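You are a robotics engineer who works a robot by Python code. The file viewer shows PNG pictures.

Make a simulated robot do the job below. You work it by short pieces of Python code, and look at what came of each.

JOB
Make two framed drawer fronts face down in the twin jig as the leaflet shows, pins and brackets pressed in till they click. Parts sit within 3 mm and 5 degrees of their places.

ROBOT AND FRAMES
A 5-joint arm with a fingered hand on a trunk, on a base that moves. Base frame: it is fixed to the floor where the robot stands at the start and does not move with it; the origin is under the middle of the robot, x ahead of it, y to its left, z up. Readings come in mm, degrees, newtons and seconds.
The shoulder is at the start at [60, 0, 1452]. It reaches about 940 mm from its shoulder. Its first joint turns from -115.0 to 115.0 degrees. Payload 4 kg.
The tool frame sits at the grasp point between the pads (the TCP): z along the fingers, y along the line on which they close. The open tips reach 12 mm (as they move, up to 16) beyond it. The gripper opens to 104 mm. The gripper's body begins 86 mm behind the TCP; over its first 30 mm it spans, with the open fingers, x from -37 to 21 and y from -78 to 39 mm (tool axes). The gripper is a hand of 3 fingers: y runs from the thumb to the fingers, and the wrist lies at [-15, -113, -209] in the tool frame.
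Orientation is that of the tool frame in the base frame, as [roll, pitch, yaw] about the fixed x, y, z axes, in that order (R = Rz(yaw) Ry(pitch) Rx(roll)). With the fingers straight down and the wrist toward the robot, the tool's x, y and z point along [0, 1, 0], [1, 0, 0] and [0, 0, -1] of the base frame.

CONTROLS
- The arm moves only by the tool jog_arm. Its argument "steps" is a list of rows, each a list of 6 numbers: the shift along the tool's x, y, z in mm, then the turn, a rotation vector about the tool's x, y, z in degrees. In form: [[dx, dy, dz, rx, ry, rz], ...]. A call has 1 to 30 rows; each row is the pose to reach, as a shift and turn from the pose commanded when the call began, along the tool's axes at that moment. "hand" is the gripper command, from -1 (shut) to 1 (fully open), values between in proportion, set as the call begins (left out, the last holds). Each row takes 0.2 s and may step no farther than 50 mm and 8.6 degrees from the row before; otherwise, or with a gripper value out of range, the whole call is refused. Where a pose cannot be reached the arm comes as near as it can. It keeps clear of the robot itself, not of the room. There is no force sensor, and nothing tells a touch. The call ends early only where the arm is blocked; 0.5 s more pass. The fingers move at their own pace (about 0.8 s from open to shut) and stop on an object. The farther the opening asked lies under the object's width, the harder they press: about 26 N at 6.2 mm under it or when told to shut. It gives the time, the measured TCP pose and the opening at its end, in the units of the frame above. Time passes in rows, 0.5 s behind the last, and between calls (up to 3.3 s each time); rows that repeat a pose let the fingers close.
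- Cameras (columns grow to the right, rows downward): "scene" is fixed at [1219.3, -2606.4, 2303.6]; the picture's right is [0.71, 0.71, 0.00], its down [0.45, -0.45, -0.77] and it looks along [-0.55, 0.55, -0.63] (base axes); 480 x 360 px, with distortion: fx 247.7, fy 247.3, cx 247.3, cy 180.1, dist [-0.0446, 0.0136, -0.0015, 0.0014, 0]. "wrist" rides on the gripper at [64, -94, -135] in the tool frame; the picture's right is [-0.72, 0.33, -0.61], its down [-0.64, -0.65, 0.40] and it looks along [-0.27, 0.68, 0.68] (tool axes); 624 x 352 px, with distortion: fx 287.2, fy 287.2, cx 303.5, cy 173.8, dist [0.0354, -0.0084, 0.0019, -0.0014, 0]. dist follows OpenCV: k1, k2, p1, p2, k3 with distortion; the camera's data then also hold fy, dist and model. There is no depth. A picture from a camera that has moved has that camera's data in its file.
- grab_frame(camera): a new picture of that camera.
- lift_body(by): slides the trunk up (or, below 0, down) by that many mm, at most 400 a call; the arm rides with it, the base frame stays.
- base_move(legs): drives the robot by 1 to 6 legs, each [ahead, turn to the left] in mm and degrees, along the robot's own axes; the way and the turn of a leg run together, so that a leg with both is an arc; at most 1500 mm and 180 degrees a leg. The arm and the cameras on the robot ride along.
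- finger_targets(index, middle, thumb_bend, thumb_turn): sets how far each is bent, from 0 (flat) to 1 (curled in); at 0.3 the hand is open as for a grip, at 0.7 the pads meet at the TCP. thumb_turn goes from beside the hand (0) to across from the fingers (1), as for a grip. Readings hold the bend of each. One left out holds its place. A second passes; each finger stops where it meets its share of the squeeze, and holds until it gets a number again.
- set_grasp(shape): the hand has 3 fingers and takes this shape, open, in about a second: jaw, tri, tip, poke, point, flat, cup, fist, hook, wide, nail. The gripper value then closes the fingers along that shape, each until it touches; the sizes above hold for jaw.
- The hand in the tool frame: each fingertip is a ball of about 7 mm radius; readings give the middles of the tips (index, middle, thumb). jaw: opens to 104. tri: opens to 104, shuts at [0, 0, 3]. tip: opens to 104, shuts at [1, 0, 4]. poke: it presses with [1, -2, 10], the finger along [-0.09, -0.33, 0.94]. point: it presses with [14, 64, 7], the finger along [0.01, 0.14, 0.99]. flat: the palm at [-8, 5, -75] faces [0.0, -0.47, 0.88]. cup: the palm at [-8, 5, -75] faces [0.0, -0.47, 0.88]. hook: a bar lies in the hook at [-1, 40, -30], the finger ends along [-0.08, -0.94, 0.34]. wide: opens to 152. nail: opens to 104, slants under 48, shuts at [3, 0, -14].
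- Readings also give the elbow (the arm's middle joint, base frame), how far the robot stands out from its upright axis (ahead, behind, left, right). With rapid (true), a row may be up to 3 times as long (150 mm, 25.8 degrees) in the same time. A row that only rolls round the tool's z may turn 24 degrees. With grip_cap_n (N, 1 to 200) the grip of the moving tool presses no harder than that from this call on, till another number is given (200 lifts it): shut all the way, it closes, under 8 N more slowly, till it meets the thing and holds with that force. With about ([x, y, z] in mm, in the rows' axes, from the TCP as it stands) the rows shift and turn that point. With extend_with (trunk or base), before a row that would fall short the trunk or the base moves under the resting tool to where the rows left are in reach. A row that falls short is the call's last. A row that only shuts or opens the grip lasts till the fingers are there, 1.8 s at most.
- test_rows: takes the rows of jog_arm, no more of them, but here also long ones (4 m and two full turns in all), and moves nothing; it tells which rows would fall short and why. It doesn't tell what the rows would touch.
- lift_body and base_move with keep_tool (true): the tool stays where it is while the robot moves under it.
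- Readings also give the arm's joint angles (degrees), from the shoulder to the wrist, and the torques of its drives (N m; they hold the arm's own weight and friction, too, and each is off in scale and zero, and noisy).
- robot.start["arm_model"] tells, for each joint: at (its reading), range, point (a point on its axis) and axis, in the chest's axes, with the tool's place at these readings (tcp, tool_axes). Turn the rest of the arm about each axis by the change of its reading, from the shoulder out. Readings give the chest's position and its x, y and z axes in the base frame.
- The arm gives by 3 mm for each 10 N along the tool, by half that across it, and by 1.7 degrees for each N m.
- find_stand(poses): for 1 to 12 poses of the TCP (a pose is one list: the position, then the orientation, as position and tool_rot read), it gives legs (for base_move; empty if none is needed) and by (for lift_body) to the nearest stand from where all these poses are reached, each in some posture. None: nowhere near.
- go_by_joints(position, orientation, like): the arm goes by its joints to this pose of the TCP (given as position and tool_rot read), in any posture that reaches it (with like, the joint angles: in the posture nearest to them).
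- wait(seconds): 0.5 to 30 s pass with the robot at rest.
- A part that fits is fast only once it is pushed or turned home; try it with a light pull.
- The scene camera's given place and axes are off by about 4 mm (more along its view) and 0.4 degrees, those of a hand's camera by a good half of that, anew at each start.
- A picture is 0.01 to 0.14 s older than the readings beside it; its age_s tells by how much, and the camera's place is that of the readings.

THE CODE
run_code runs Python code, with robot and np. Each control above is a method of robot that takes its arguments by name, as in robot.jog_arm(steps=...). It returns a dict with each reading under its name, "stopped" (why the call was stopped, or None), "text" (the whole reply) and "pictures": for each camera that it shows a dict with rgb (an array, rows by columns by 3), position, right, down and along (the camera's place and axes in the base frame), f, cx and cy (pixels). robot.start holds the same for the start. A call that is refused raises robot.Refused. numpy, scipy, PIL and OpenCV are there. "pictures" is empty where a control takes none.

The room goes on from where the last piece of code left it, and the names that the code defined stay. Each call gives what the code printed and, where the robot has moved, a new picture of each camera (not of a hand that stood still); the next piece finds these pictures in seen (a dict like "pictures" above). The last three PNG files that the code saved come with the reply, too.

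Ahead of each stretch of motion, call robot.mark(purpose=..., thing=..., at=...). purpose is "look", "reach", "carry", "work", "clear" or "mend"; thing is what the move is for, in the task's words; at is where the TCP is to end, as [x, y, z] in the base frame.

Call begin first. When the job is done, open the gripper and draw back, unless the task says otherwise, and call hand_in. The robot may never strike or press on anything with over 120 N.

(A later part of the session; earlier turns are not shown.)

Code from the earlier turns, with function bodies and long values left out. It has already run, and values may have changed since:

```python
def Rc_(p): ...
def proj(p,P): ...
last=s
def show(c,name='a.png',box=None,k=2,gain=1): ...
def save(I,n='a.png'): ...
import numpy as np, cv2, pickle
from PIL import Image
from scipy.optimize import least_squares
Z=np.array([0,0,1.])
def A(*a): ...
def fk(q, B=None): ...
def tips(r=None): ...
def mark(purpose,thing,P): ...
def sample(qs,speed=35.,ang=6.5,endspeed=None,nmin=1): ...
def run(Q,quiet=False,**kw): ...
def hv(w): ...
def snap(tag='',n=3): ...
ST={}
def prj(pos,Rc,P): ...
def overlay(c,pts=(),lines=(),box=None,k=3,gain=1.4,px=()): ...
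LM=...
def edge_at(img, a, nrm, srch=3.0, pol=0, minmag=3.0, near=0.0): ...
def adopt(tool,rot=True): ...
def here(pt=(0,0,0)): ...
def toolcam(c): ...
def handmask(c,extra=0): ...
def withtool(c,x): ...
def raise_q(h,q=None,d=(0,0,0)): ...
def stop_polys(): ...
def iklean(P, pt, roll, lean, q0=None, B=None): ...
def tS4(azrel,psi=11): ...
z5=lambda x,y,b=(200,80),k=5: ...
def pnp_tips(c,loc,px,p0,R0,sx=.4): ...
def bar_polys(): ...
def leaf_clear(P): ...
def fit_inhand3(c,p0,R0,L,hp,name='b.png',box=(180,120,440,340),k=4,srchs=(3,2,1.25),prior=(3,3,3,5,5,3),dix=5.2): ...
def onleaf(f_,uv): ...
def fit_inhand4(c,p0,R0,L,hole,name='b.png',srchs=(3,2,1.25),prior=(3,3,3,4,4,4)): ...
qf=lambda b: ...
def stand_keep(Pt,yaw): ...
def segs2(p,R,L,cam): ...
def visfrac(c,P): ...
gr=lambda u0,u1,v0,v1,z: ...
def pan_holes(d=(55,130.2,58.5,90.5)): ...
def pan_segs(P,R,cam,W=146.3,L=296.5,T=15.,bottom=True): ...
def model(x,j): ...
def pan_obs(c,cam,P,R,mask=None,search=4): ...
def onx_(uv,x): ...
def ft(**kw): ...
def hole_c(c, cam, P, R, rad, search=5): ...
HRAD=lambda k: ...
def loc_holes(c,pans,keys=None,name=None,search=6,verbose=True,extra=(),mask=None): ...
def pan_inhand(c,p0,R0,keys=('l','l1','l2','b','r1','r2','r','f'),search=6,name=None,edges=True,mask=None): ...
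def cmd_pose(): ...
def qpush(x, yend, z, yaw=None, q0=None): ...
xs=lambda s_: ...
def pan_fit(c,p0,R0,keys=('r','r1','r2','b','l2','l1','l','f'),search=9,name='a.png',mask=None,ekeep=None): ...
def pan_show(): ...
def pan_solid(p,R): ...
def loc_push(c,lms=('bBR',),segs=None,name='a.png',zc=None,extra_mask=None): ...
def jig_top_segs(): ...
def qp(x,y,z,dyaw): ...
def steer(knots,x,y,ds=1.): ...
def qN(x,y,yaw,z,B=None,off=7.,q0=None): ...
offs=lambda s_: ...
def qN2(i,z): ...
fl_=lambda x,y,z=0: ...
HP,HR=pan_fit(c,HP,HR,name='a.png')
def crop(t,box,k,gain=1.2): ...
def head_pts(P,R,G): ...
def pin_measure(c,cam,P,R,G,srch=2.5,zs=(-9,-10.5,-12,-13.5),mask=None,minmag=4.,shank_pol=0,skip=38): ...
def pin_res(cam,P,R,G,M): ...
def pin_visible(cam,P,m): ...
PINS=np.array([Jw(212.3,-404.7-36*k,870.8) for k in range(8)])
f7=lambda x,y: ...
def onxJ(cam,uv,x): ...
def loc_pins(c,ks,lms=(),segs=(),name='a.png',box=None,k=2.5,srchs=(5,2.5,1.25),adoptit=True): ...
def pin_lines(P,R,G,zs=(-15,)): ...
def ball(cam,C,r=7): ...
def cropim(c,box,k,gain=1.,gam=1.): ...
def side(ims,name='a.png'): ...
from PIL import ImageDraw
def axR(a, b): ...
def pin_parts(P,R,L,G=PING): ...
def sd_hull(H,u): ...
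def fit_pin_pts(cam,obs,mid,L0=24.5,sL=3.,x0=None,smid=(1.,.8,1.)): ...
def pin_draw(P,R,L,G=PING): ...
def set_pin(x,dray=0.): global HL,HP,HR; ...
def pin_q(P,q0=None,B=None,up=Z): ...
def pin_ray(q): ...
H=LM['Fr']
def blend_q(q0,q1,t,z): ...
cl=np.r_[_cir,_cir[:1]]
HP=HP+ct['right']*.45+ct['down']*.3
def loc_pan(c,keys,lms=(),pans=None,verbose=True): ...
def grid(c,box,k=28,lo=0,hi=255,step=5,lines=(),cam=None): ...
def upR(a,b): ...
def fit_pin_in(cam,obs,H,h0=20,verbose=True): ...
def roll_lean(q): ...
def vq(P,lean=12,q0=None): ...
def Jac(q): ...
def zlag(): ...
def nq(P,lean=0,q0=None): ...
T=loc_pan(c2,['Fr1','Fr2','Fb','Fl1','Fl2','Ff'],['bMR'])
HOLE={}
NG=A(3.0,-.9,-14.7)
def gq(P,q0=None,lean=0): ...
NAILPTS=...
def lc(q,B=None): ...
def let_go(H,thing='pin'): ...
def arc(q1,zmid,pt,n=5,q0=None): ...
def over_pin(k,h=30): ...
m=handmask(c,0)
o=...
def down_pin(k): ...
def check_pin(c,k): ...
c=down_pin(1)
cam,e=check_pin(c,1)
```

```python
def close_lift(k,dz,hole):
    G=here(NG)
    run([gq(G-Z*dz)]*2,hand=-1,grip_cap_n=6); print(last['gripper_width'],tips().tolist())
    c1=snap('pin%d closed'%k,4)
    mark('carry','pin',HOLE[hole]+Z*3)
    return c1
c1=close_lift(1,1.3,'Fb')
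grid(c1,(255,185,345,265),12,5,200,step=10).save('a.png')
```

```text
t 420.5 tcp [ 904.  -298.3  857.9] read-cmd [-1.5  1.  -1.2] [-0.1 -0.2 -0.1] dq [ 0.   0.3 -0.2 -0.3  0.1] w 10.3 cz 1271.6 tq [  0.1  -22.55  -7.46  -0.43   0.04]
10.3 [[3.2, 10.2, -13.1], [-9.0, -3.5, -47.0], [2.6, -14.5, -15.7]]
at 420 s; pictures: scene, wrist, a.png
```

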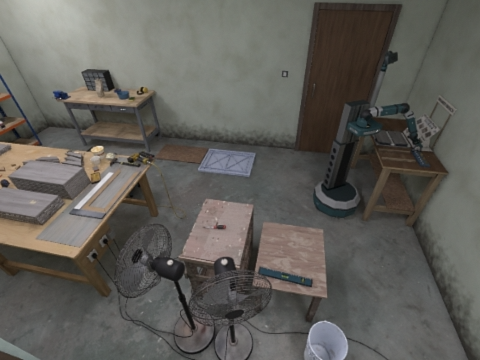

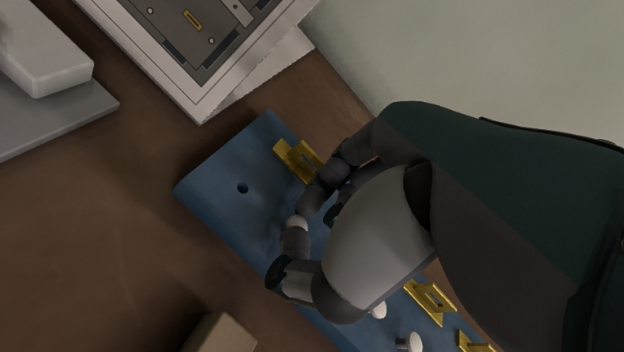

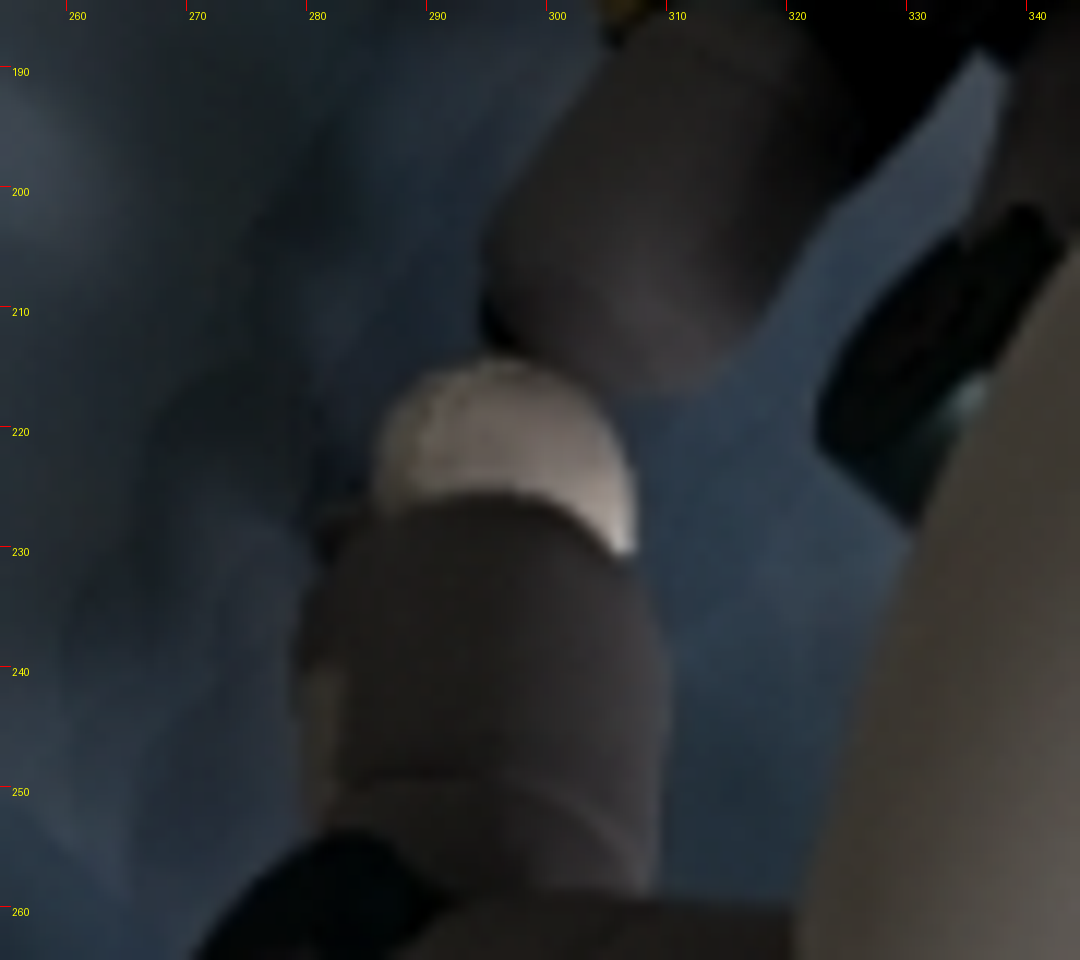

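```python
G=here(NG); run([gq(G+Z*h) for h in (6,14,24)]); print(last['gripper_width'],tips().tolist())
c=snap('pin1 up',10); grid(c,(262,205,317,250),22,5,180).save('a.png')
```

```text
t 421.6 tcp [ 902.7 -298.2  883.5] read-cmd [-2.8  1.1  0.4] [ 0.  -0.3  0. ] dq [ 0.   0.2  0.  -0.4  0.1] w 6.2 cz 1271.6 tq [ -0.13 -21.33  -8.29  -0.34   0.08]
6.2 [[4.3, 8.8, -12.6], [-8.8, -4.4, -54.3], [2.6, -14.5, -15.7]]
at 422 s; pictures: scene, wrist, a.png
```

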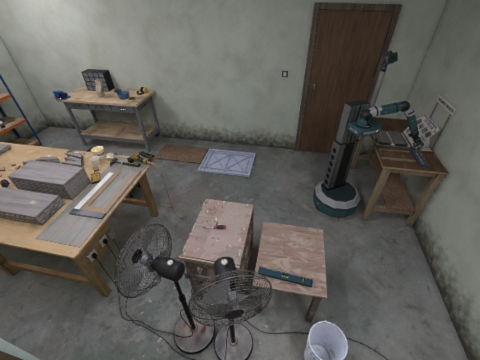

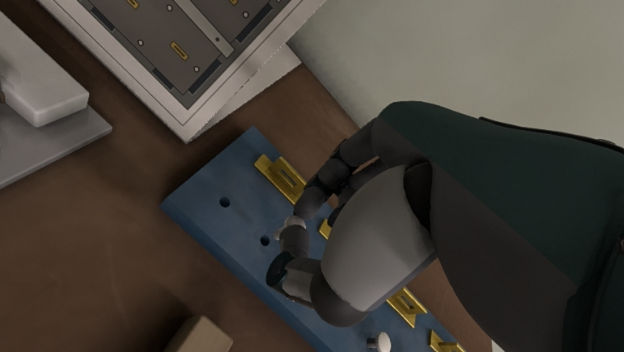

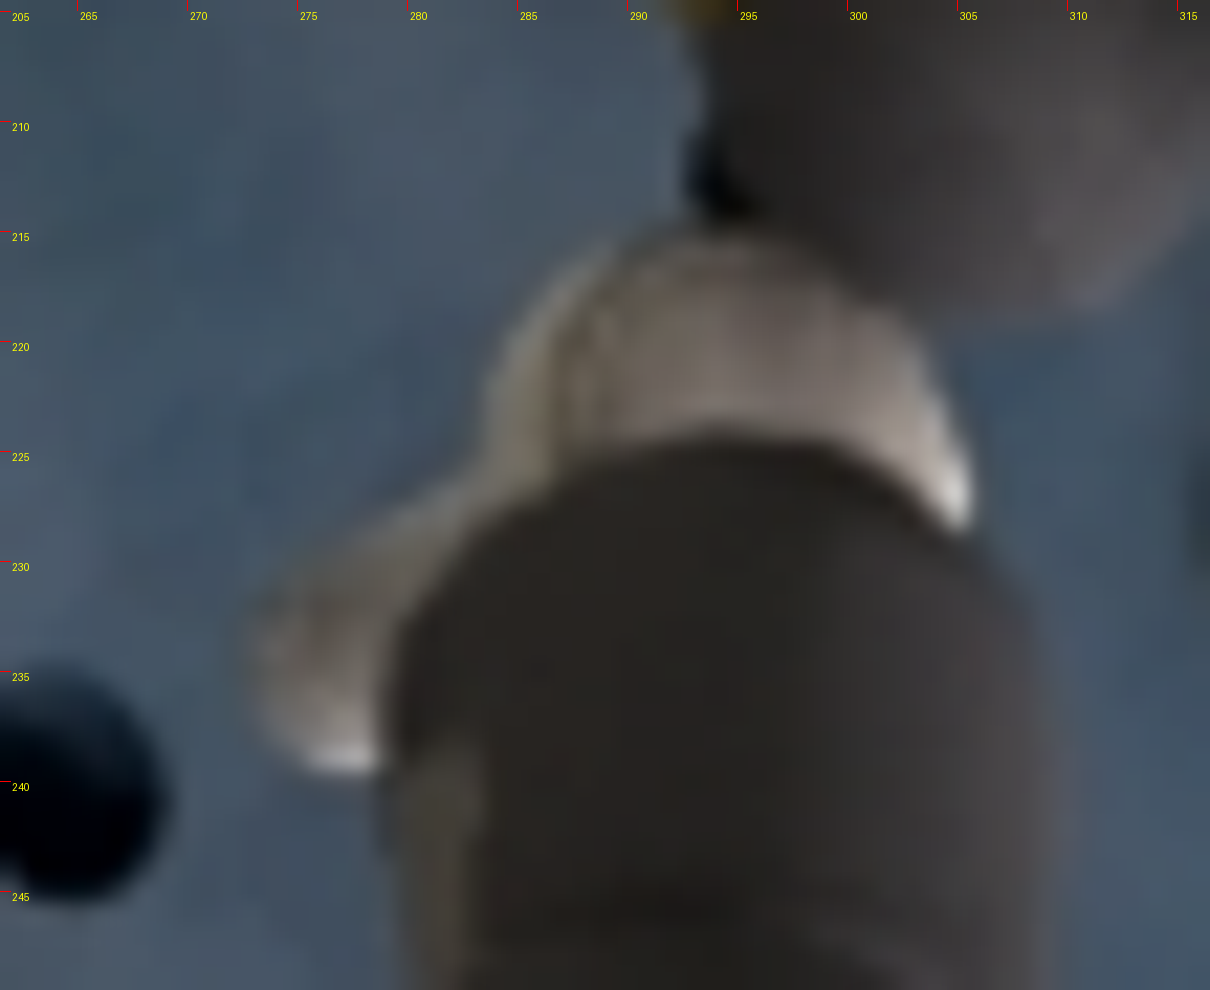

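```python
THUMB=np.array([(278,260),(278,236),(279.5,231),(283,227),(288,224.5),(295,223),(301,224.5),(306,229),(310,234),(312,260)],np.float32)
def fit_held(c,x0=None,obs=None,name='a.png',thumb=None,srchs=(3,1.5,1.),mid=None,hi=180):
    cam=toolcam(c); pos,Rc=cam['position'],Rc_(cam); img=c['rgb'].astype(np.float32); thumb=THUMB if thumb is None else thumb
    t=np.array(c['r']['fingertips']); mid=A(2.2,-1.2,-9.3) if mid is None else mid
    x=np.r_[mid,0,0,22.8] if x0 is None else np.array(x0,float)
    for sr in (srchs if obs is None else (1,)):
        pr=pin_parts(x[:3],axR(x[3],x[4]),x[5]); O={'h':[],'s':[]}
        Hh=prj(pos,Rc,pr['h']); hh=Hh[cv2.convexHull(Hh.astype(np.float32),returnPoints=False)[:,0]].astype(np.float32)
        for k in 'hs':
            Hk=prj(pos,Rc,pr[k]); hull=Hk[cv2.convexHull(Hk.astype(np.float32),returnPoints=False)[:,0]]; cen=hull.mean(0)
            hl=np.r_[hull,hull[:1]]; S_=np.r_[0,np.cumsum(np.linalg.norm(np.diff(hl,axis=0),axis=1))]
            f=lambda t:A(np.interp(t%S_[-1],S_,hl[:,0]),np.interp(t%S_[-1],S_,hl[:,1]))
            for s_ in np.arange(0,S_[-1],1.6):
                u=f(s_); tt=f(s_+1.)-f(s_-1.); n=A(tt[1],-tt[0])/np.linalg.norm(tt)
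                if n@(u-cen)<0: n=-n
                if cv2.pointPolygonTest(thumb,(float(u[0]),float(u[1])),True)>-2: continue
                if k=='s' and cv2.pointPolygonTest(hh,(float(u[0]),float(u[1])),True)>-2: continue
                e=edge_at(img,u,n,sr,0,2.5,near=.2)
                if e: O[k].append(u+n*e[0])
        if obs is not None: O=obs
        def res(x):
            pr=pin_parts(x[:3],axR(x[3],x[4]),x[5])
            return np.concatenate([sd_hull(prj(pos,Rc,pr[k]),np.array(v,float))/.35 for k,v in O.items() if len(v)]+[(x[:3]-mid)/A(1.2,1.,1.),[(x[5]-22.8)/.4,x[3]/8,x[4]/8]])
        o=least_squares(res,x,loss='soft_l1',x_scale=[1,1,1,3,3,1]); x=o.x
    R=axR(x[3],x[4]); tip=x[:3]-R[:,2]*x[5]
    print('head',x[:3].round(2),'a,b',x[3:5].round(1),'L',x[5].round(1),'tip',tip.round(2),proj(cam,tip).round(1),'n',{k:len(v) for k,v in O.items()},'rms',np.sqrt(np.mean(o.fun[:-6]**2)).round(2))
    if name:
        I=grid(c,(262,205,317,250),18,5,hi,lines=pin_draw(x[:3],R,x[5]),cam=cam); d=ImageDraw.Draw(I)
        for u in sum([list(v) for v in O.values()],[]):
            X=(np.array(u)-A(262,205)+.5)*18; d.ellipse([X[0]-2,X[1]-2,X[0]+2,X[1]+2],fill='red')
        I.save(name)
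    return x
xh=fit_held(c)
```

```text
head [ 2.62 -1.93 -9.42] a,b [-1.8 -4.9] L 22.9 tip [ 1.9   0.01 13.39] [[276.4 234.9]] n {'h': 20, 's': 9} rms 0.93
at 422 s; pictures: a.png
```

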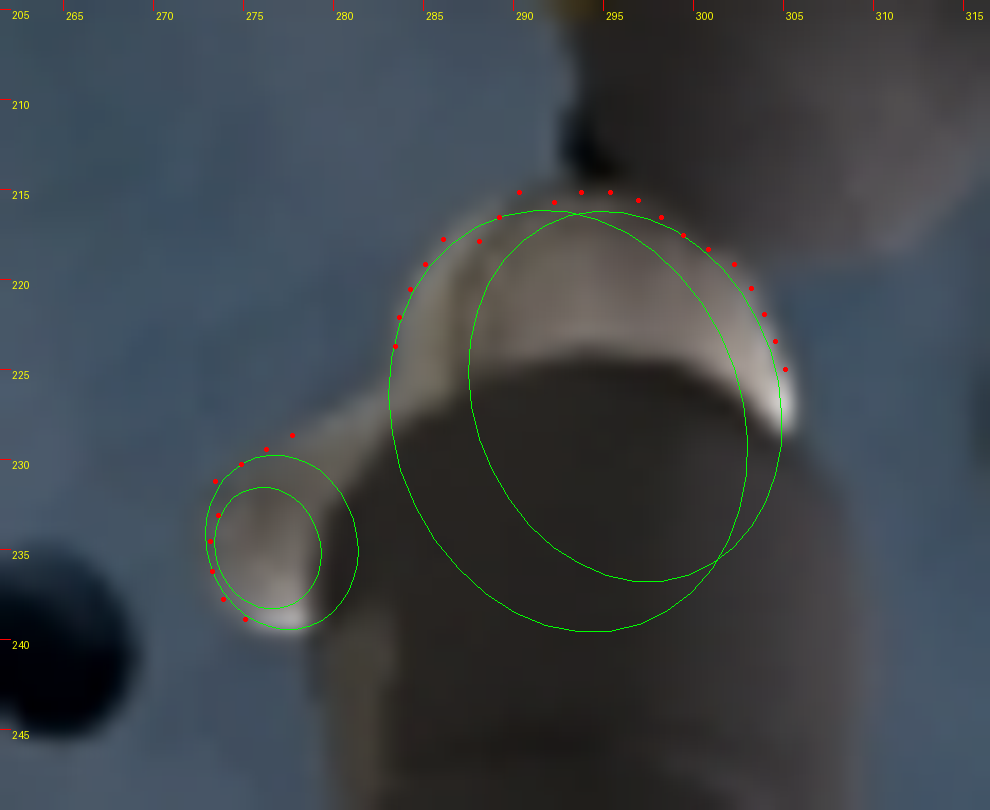

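```python
def set_held(x,keep=.6):
    global HP,HR,HL
    R=axR(x[3],x[4]); HL=x[5]; HP=x[:3]-R[:,2]*HL; HR=axR(x[3]*keep,x[4]*keep)
def carry_pin(hole,back=10,zmid=896,speed=30):
    H=HOLE[hole]; q1=pin_q(H); d=pin_ray(q1); qh=pin_q(H-d*back,q1)
    Q=sample(arc(qh,zmid,HP),speed,5,9); cl_=min(lc(q) for q in Q); zs=[(fk(q)[0]+fk(q)[1]@HP)[2] for q in Q]
    print(len(Q),'rows, leaflet',cl_,'tip z',np.round(zs)); assert cl_>20
    run(Q); print(last['gripper_width'],tips().tolist()); return snap('hover '+hole,8)
FILLED={'Fr'}
def loc_here(c,verbose=True):
    keys=[k for k in HOLE if k not in FILLED and k!=CUR]
    return loc_pan(c,keys,['bMR','bML'],verbose=verbose)
def view_hole(c,name='a.png',hi=150,pin=True):
    cam=withtool(c,np.zeros(6)); p,R=c['tool']; H=HOLE[CUR]
    print('tip',(p+R@HP-H).round(2),'hole px',proj(cam,H).round(1),'tip px',proj(cam,p+R@HP).round(1))
    L_=[H+cl*3.25]+(pin_draw(p+R@(HP+HR[:,2]*HL),R@HR,HL)[2:3] if pin else [])
    side([grid(c,(262,208,312,248),13,5,hi,lines=L_,cam=cam),grid(c,(262,208,312,248),13,5,hi)],name)
set_held(xh); CUR='Fb'; H=HOLE[CUR]
c=carry_pin(CUR); T=loc_here(c); view_hole(c)
```

```text
13 rows, leaflet 19 tip z [875. 882. 887. 892. 895. 896. 896. 895. 892. 889. 885. 882. 879.]
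Traceback (most recent call last):
  File "code296", line 19, in <module>
    c=carry_pin(CUR); T=loc_here(c); view_hole(c)
  File "code296", line 7, in carry_pin
    print(len(Q),'rows, leaflet',cl_,'tip z',np.round(zs)); assert cl_>20
                                                                   ^^^^^^
AssertionError
at 422 s; pictures: none, as the robot has not moved
```

```python
def arc(q1,zmid,pt,n=5,q0=None):
    q0=ST['q'] if q0 is None else q0; (p0,R0),(p1,R1)=fk(q0),fk(q1); P0,P1=p0+R0@pt,p1+R1@pt; out=[]
    for t in np.linspace(0,1,n+2)[1:-1]:
        q=q0+(q1-q0)*t; R=fk(q)[1]; P=P0+(P1-P0)*t; P[2]+=(zmid-(P0[2]+P1[2])/2)*np.sin(np.pi*t)**.7
        out.append(iklean(P,pt,*roll_lean(q),q))
    return out+[q1]
c=carry_pin(CUR); T=loc_here(c); view_hole(c)
```

```text
13 rows, leaflet 28 tip z [875. 882. 888. 892. 894. 896. 896. 895. 892. 889. 885. 882. 879.]
t 424.6 tcp [837.3  -5.4 891.3] read-cmd [-2.7  1.1 -1.2] [-0.1 -0.1  0.3] dq [ 0.   0.3 -0.3 -0.1 -0.1] w 6.3 cz 1271.6 tq [  0.02 -23.38  -8.81  -0.46   0.06]
6.3 [[4.3, 8.8, -12.6], [-9.1, -2.8, -57.6], [2.6, -14.5, -15.7]]
[('Fl', [-0.0, -0.0], np.float64(3.26)), ('Fl1', [0.0, 0.1], np.float64(4.29)), ('Fl2', [-0.0, -0.1], np.float64(4.28))]
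x [ 2.03  0.31 -0.39 -0.03 -0.02  0.05] sd [0.34 0.28 0.88 0.26 0.3  0.13]
tip [-5.71  1.19  8.84] hole px [[276.7 236.3]] tip px [[276.4 234.9]]
at 425 s; pictures: scene, wrist, a.png
```

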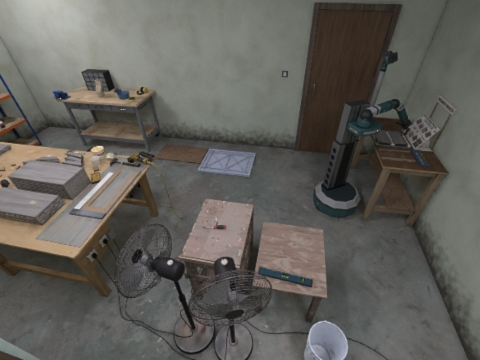

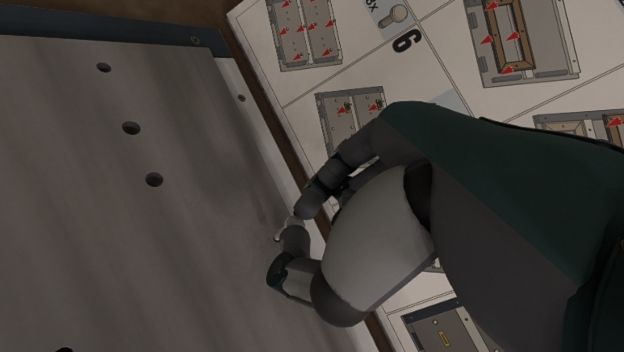

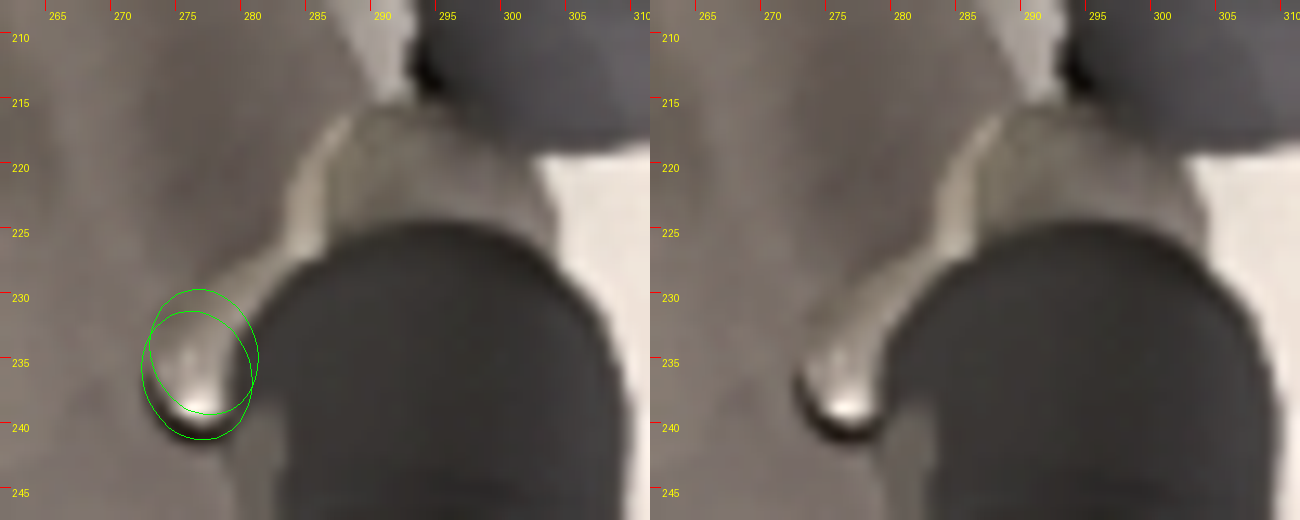

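```python
def enter(depth=3.):
    H=HOLE[CUR]; d=pin_ray(ST['q'])
    run([pin_q(H-d*5.5),pin_q(H-d*1.8),pin_q(H+d*.3),pin_q(H+d*.3-Z*depth)]); print(last['gripper_width'],tips().tolist())
    return snap('mouth '+CUR,8)
adopt(T); c=enter(2.5); T=loc_here(c); view_hole(c)
```

```text
dp [ 2.  -1.7 -2.3] dR [ 0.03 -0.16  0.12]
t 425.7 tcp [845.4  -5.9 882.4] read-cmd [-0.4  0.9  0.9] [-0.2 -0.   0.1] dq [ 0.   0.4 -0.5  0.  -0.3] w 6.2 cz 1271.6 tq [  0.06 -23.28  -9.57  -0.58   0.08]
6.2 [[4.3, 8.8, -12.6], [-9.1, -2.8, -57.6], [2.6, -14.5, -15.7]]
[('Fl', [-0.0, -0.0], np.float64(3.26)), ('Fl1', [0.0, 0.1], np.float64(4.27)), ('Fl2', [-0.0, -0.1], np.float64(4.28))]
x [ 1.42 -0.1  -0.58 -0.02 -0.02  0.02] sd [0.3  0.31 0.87 0.25 0.3  0.12]
tip [ 1.06  0.42 -1.34] hole px [[276.5 235.7]] tip px [[276.4 234.9]]
at 426 s; pictures: scene, wrist, a.png
```

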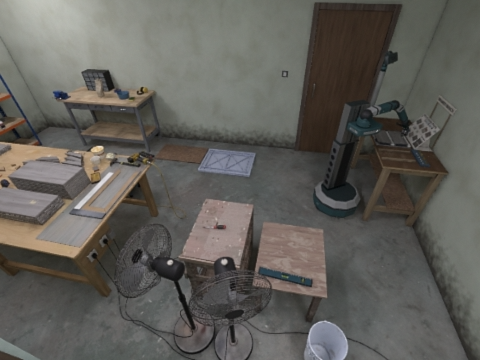

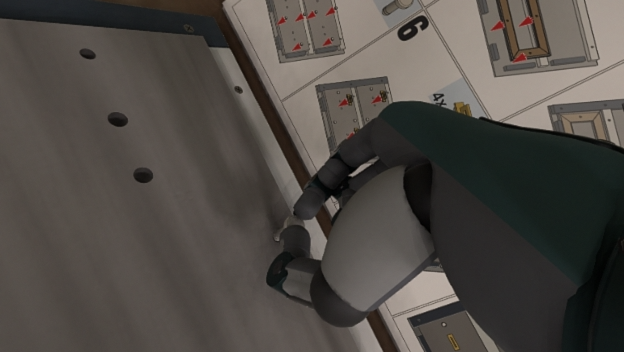

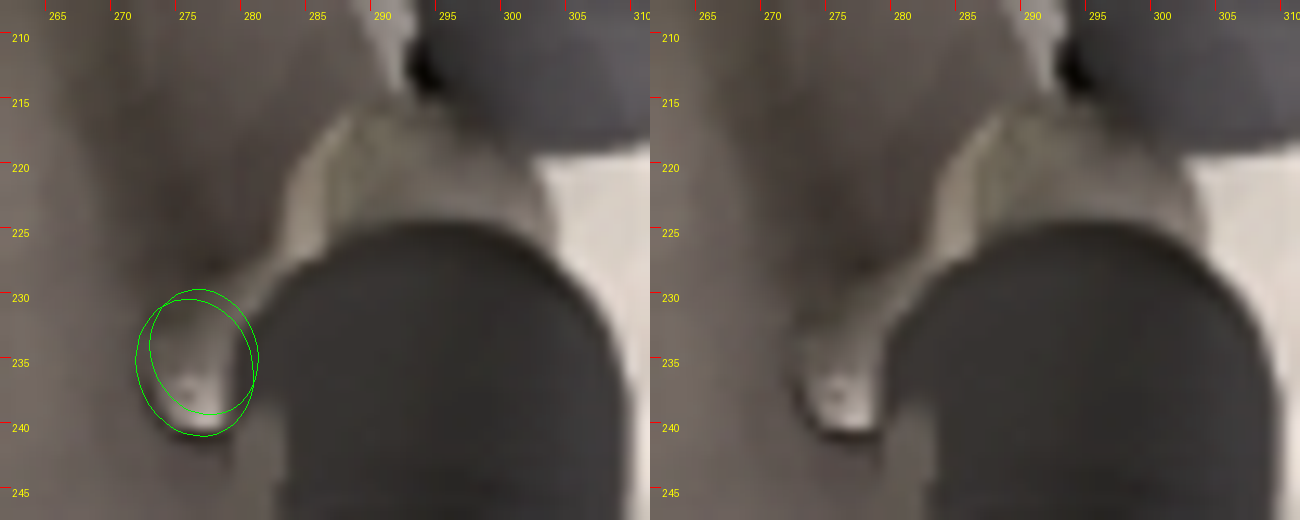

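```python
Pc=here(HP); o=A(-.6,-.3,0)
run([pin_q(Pc+o*.5-Z*2),pin_q(Pc+o-Z*5)]); print(last['gripper_width'],tips().tolist())
c=snap('in '+CUR,8); T=loc_here(c); view_hole(c)
```

```text
t 426.4 tcp [844.4  -6.1 877.1] read-cmd [-0.7  1.   0.6] [-0.2 -0.2  0. ] dq [ 0.   0.3 -0.4  0.  -0.3] w 6.5 cz 1271.7 tq [  0.29 -21.6   -8.21  -0.16   0.03]
6.5 [[4.3, 8.8, -12.6], [-9.1, -2.8, -57.6], [2.6, -14.5, -15.7]]
[('Fl', [-0.0, -0.0], np.float64(3.22)), ('Fl1', [0.0, 0.1], np.float64(4.25)), ('Fl2', [0.0, -0.1], np.float64(4.27))]
x [ 1.46 -0.91  0.48  0.05  0.01  0.09] sd [0.31 0.32 0.87 0.25 0.3  0.12]
tip [ 0.68 -0.18 -5.28] hole px [[280.  233.1]] tip px [[276.4 234.9]]
at 426 s; pictures: scene, wrist, a.png
```

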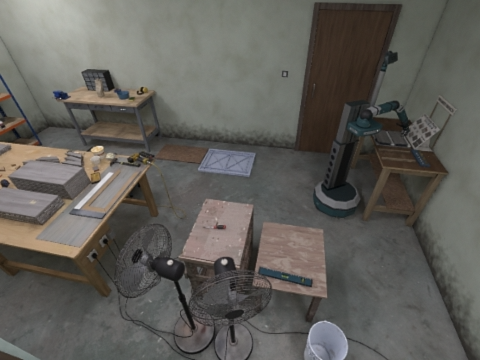

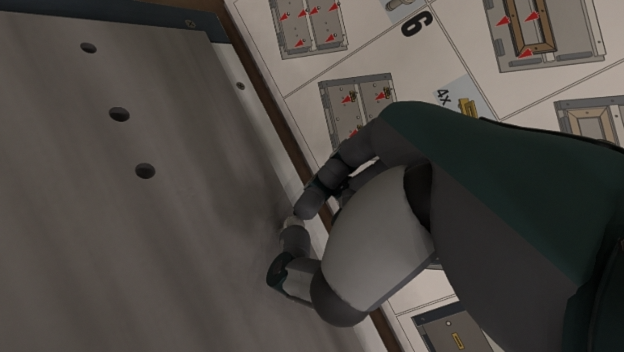

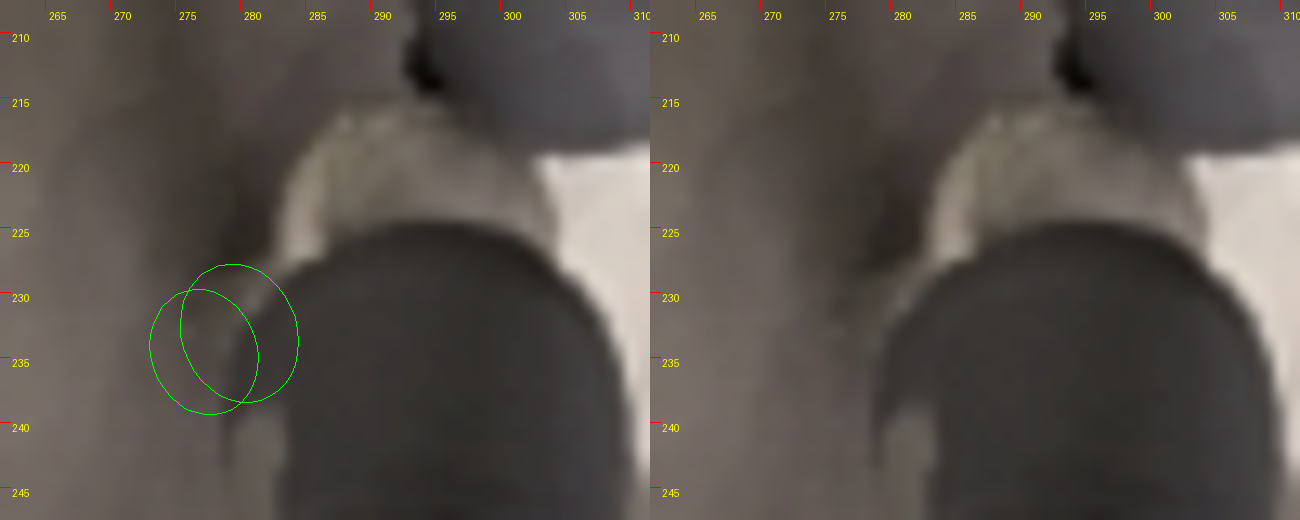

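```python
Pc=here(HP)
run([pin_q(Pc+A(-.3,0,-4)),pin_q(Pc+A(-.5,0,-7.5))]); print(last['gripper_width'],tips().tolist())
c=snap('deep '+CUR,6); T=loc_here(c); view_hole(c,'b.png')
Gn=here(NG); print('NG rel hole',(Gn-H).round(1))
mark('work','pin',H-Z*3)
run([ST['q'].copy(),gq(A(Gn[0],Gn[1],Gn[2]+3)),gq(H+A(0,0,22.5))],hand=hv(20),grip_cap_n=200); print(last['gripper_width'],tips().tolist())
c=snap('free '+CUR,6); T=loc_here(c); cam=withtool(c,np.zeros(6))
grid(c,(262,195,322,250),18,5,190,lines=[H+cl*3.25]+pin_draw(H+Z*10,np.eye(3),23)[:2],cam=cam).save('a.png')
```

```text
t 427.1 tcp [845.3  -6.3 871.3] read-cmd [0.6 0.8 2.3] [-0.  -0.1  0. ] dq [ 0.1  0.1 -0.3 -0.1 -0.3] w 6.6 cz 1271.6 tq [ -0.67 -19.85  -6.14   0.1    0.07]
6.6 [[4.3, 8.8, -12.6], [-9.1, -2.8, -57.6], [2.6, -14.5, -15.7]]
[('Fl', [-0.0, -0.0], np.float64(3.24)), ('Fl1', [0.1, 0.1], np.float64(4.24)), ('Fl2', [-0.0, -0.1], np.float64(4.28))]
x [ 0.87  0.89  0.04 -0.02  0.    0.13] sd [0.31 0.35 0.85 0.25 0.3  0.12]
tip [  0.26   0.19 -12.33] hole px [[287.  230.6]] tip px [[276.4 234.9]]
NG rel hole [-0.8  0.5 12.9]
t 428.6 tcp [845.9  -7.3 878. ] read-cmd [-0.4  0.  -0.7] [-0.1  0.1 -0.1] dq [ 0.1  0.4 -0.4  0.1 -0.2] w 20.8 cz 1271.6 tq [ -0.04 -22.84  -9.29  -0.35   0.08]
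20.8 [[3.6, 17.7, -14.2], [-8.9, -3.2, -46.7], [3.1, -17.4, -15.2]]
[('Fl', [0.0, -0.0], np.float64(3.23)), ('Fl1', [-0.0, 0.1], np.float64(4.27)), ('Fl2', [0.0, -0.1], np.float64(4.28))]
x [ 0.51 -0.11 -0.28 -0.01 -0.01  0.1 ] sd [0.35 0.36 0.86 0.25 0.3  0.13]
at 429 s; pictures: scene, wrist, b.png, a.png
```

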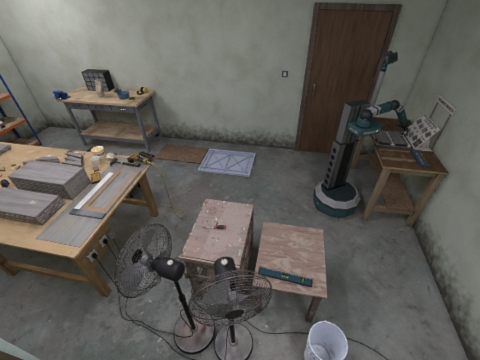

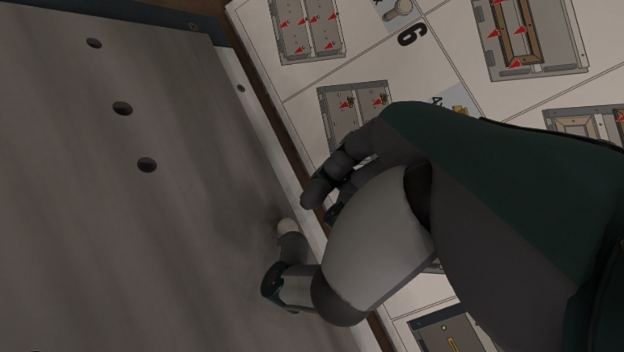

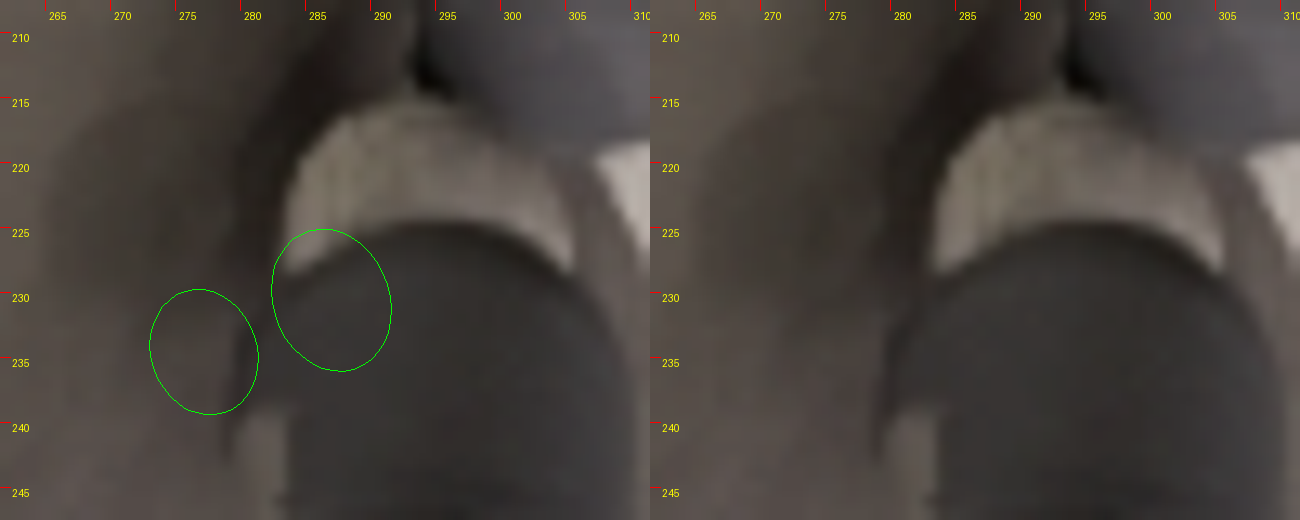

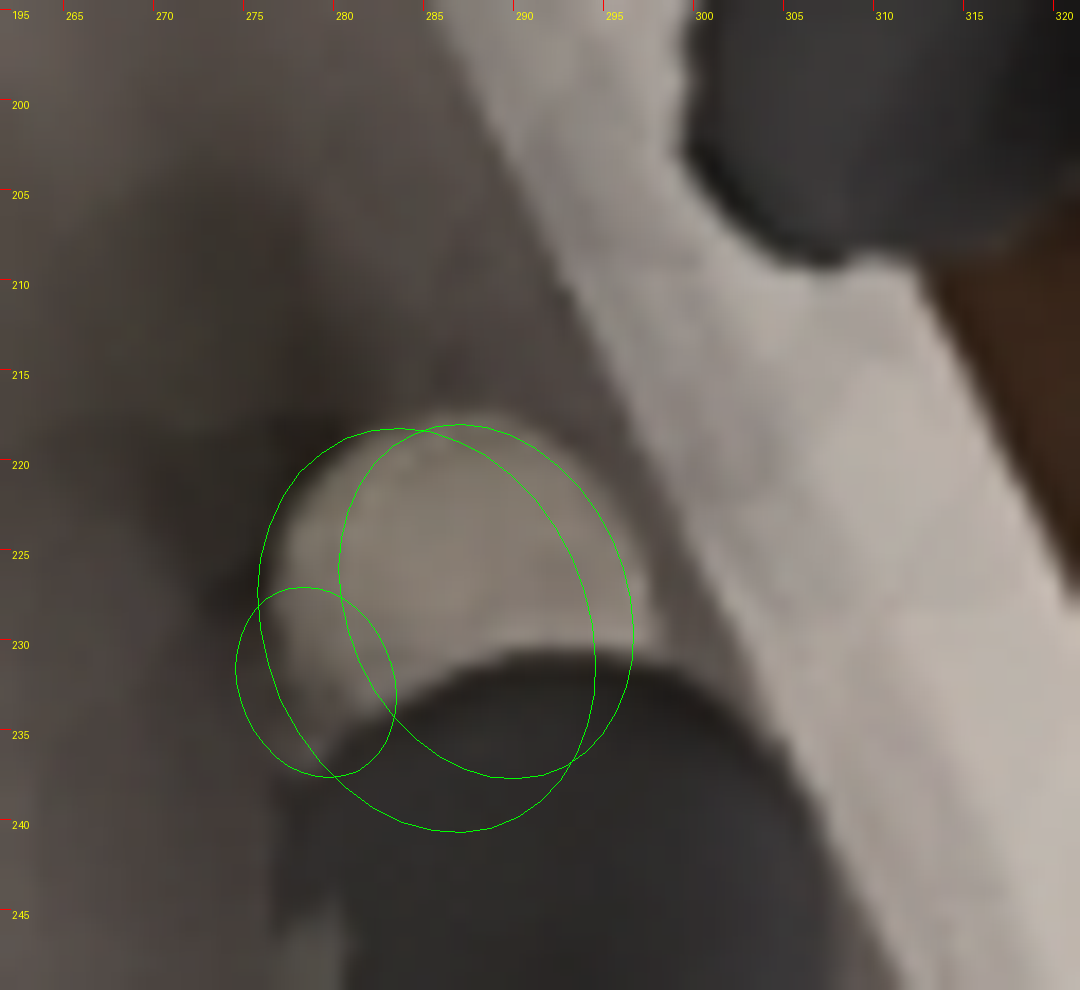

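```python
adopt(T,rot=False)
NP=A(3.2,-.5,-14.7)
def pq(P,q0=None): return iklean(P,NP,0,0,q0)
run([pq(H+Z*22.5),pq(H+Z*21.5),pq(H+Z*18),pq(H+Z*14),pq(H+Z*10)],hand=-1); print(last['gripper_width'],tips().tolist())
c=snap('press1 '+CUR,6); T=loc_here(c); cam=withtool(c,np.zeros(6)); p,R=T; print('NP rel hole',(p+R@NP-H).round(1))
grid(c,(262,195,322,250),18,5,150,lines=[H+cl*3.25]+pin_draw(H+Z*3.3,np.eye(3),23)[:2],cam=cam).save('a.png')
```

```text
dp [ 2.1 -1.9 -2.1] dR [0. 0. 0.]
t 430.1 tcp [844.2  -8.1 869.1] read-cmd [-1.9 -0.4  2.9] [ 0.2 -0.1 -0.1] dq [-0.  -0.2  0.1 -0.1  0.1] w 2.6 cz 1272.0 tq [ -0.47 -18.85  -6.36  -0.08   0.05]
2.6 [[4.4, 1.7, -17.2], [-9.6, -2.5, -50.8], [2.9, -9.0, -18.3]]
[('Fl', [0.0, -0.0], np.float64(3.22)), ('Fl1', [0.0, 0.1], np.float64(4.26)), ('Fl2', [-0.0, -0.1], np.float64(4.26))]
x [ 0.1   0.18 -0.16  0.04 -0.    0.02] sd [0.37 0.4  0.84 0.24 0.3  0.13]
NP rel hole [-1.2  0.2 14. ]
at 430 s; pictures: scene, wrist, a.png
```

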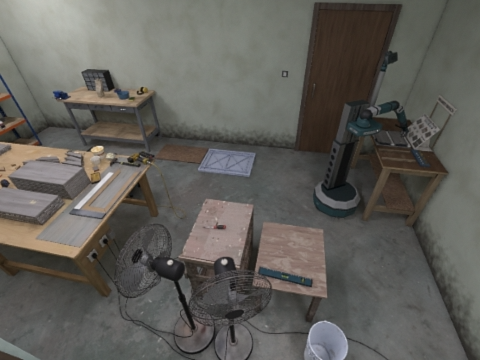

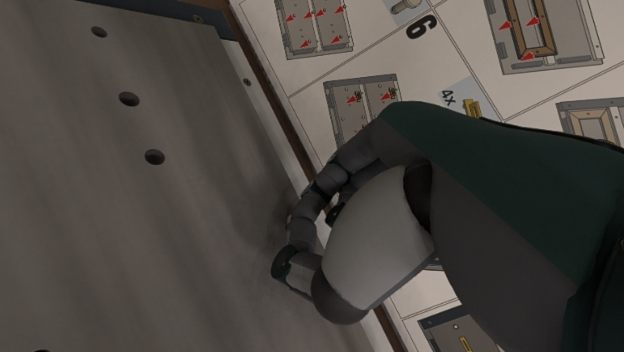

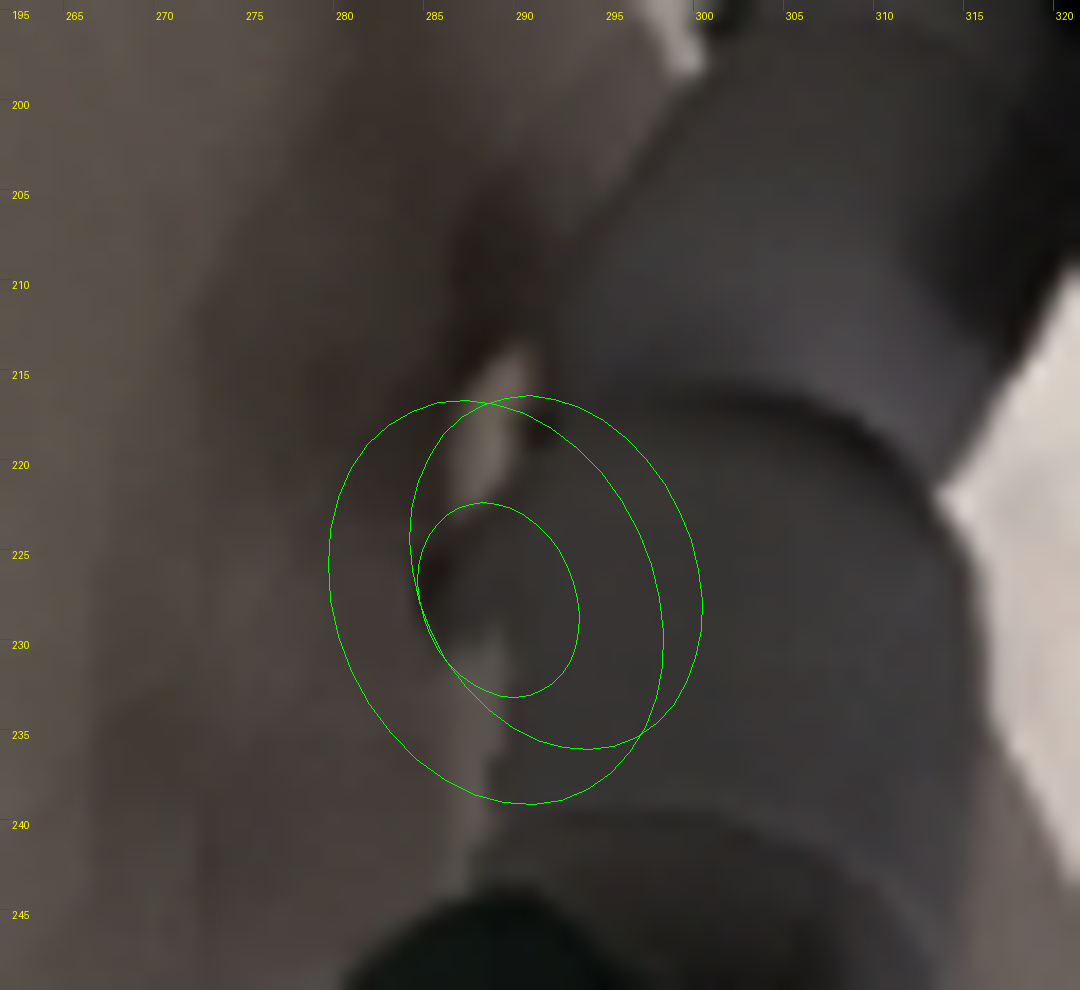

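```python
NP=A(3.5,-3.,-14.7)
run([pq(H+Z*8),pq(H+Z*5),pq(H+Z*2)]); print(last['gripper_width'],tips().tolist(),last['bend'])
c=snap('press2 '+CUR,6); T=loc_here(c); cam=withtool(c,np.zeros(6)); p,R=T; print('NP rel hole',(p+R@NP-H).round(1),[(p+R@t-H).round(1) for t in tips()[[0,2]]])
grid(c,(262,195,332,280),11,5,150,lines=[H+cl*3.25]+pin_draw(H+Z*3.3,np.eye(3),23)[:2],cam=cam).save('a.png')
```

```text
t 431.2 tcp [846.1  -4.7 863.8] read-cmd [-2.2  1.9  5.6] [ 0.2 -0.2 -0.1] dq [-0.  -0.4  0.1 -0.   0.1] w 0.0 cz 1271.9 tq [  0.51 -15.09  -3.94   0.56  -0.09]
0.0 [[4.9, 0.5, -15.9], [-9.1, -3.0, -57.7], [1.7, -6.9, -17.0]] [0.78, 0.99, 1.0, 1.0]
[('Fl', [-0.0, -0.1], np.float64(3.25)), ('Fl1', [0.1, 0.1], np.float64(4.26)), ('Fl2', [-0.1, -0.1], np.float64(4.28))]
x [ 0.79 -0.15 -0.31  0.06 -0.    0.04] sd [0.35 0.41 0.83 0.24 0.3  0.13]
NP rel hole [-0.8  1.4  9. ] [array([ 1.4,  4.5, 10.3]), array([-3.1, -2.2, 11.3])]
at 431 s; pictures: scene, wrist, a.png
```

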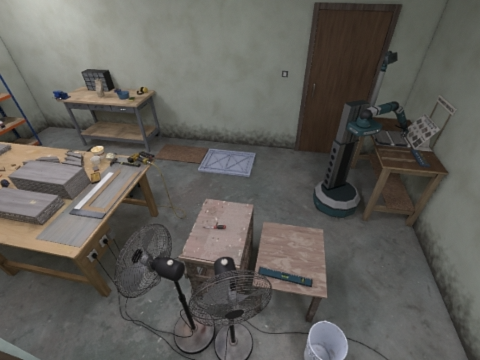

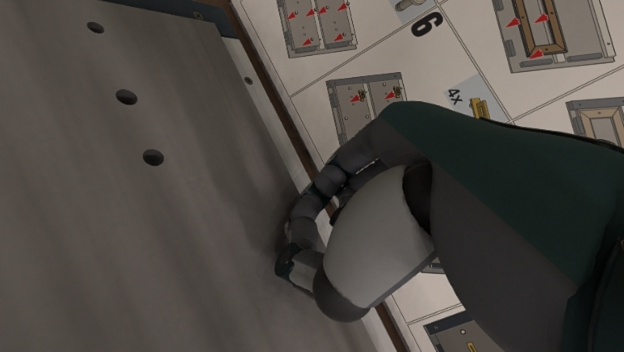

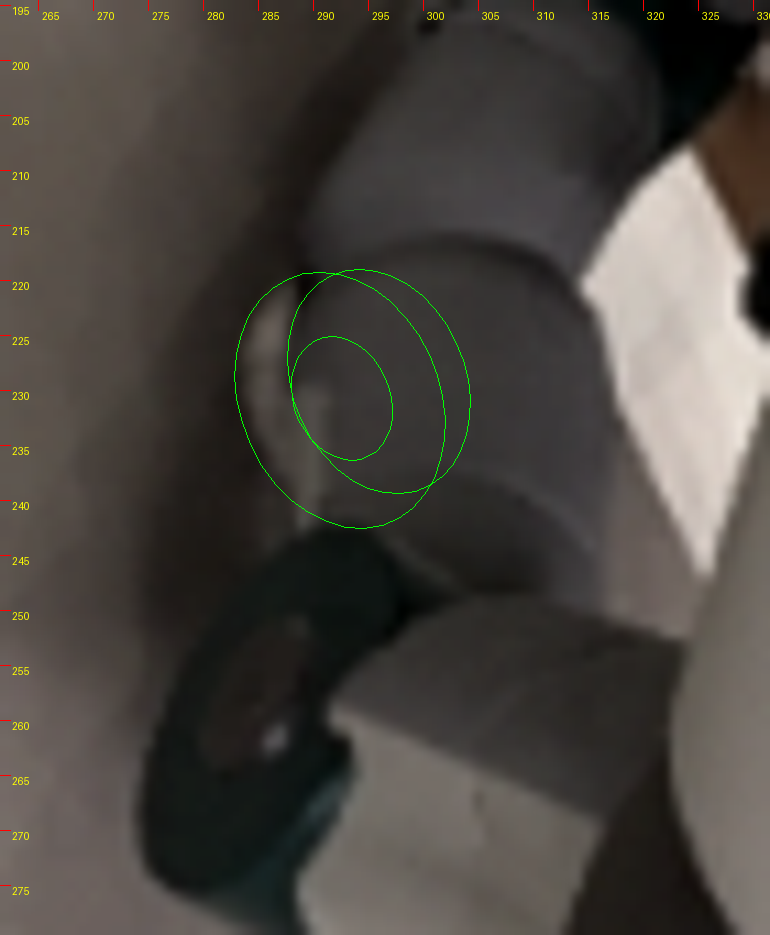

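```python
run([pq(H-Z*0.),pq(H-Z*2)]); print(last['gripper_width'],tips().tolist(),last['bend'])
c=snap('press3 '+CUR,6); T=loc_here(c); cam=withtool(c,np.zeros(6)); p,R=T; print('NP rel hole',(p+R@NP-H).round(1),[(p+R@t-H).round(1) for t in tips()[[0,2]]])
I1=grid(c,(262,195,332,280),9,5,150,step=10,lines=pin_draw(H+Z*3.3,np.eye(3),23)[:2],cam=cam)
run([pq(H+Z*5),pq(H+Z*12),gq(H+Z*14.5)])
run([gq(H+Z*14.5),gq(H+Z*14),gq(H+Z*10),gq(H+Z*7.3)],hand=hv(22)); print(last['gripper_width'],tips().tolist())
c=snap('home '+CUR,6); T=loc_here(c); cam=withtool(c,np.zeros(6)); p,R=T; print('NG rel hole',(p+R@NG-H).round(1))
side([I1,grid(c,(262,195,332,280),9,5,180,step=10,lines=pin_draw(H+Z*3.3,np.eye(3),23)[:2],cam=cam)])
```

```text
t 431.9 tcp [846.4  -4.6 863.8] read-cmd [-1.9  2.1  9.6] [ 0.4 -0.4 -0.2] dq [-0.  -0.8  0.3  0.1  0.2] w 0.0 cz 1272.2 tq [ -0.19 -11.17  -3.61   0.67  -0.07]
0.0 [[4.9, 1.1, -14.9], [-9.0, -2.8, -58.0], [1.7, -6.9, -17.0]] [0.78, 1.0, 1.0, 1.0]
[('Fl', [-0.0, -0.0], np.float64(3.24)), ('Fl1', [0.0, 0.1], np.float64(4.25)), ('Fl2', [-0.0, -0.1], np.float64(4.28))]
x [ 0.77 -0.52  0.12  0.05  0.01  0.08] sd [0.35 0.41 0.82 0.24 0.3  0.13]
NP rel hole [-0.5  1.5  9. ] [array([2.2, 4.9, 9.3]), array([-2.9, -2.2, 11.3])]
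t 433.0 tcp [843.6  -7.2 869.7] read-cmd [-2.7  0.1 -1. ] [ 0.   0.1 -0.1] dq [ 0.   0.3 -0.3  0.1  0. ] w 0.0 cz 1272.1 tq [  0.02 -23.12  -9.37  -0.37   0.08]
t 434.9 tcp [845.6  -7.  863. ] read-cmd [-0.7  0.3 -0.5] [ 0.1  0.1 -0.1] dq [ 0.1  0.1 -0.2 -0.   0. ] w 21.5 cz 1272.2 tq [  0.37 -22.62  -7.96  -0.26   0.04]
21.5 [[3.5, 17.9, -13.8], [-8.6, -3.8, -47.0], [3.1, -19.1, -14.6]]
[('Fl', [-0.0, -0.1], np.float64(3.24)), ('Fl1', [0.1, 0.1], np.float64(4.25)), ('Fl2', [-0.0, -0.1], np.float64(4.26))]
x [0.04 0.14 0.04 0.07 0.   0.08] sd [0.37 0.42 0.83 0.24 0.3  0.13]
NG rel hole [-0.3 -0.1  7.8]
at 435 s; pictures: scene, wrist, a.png
```

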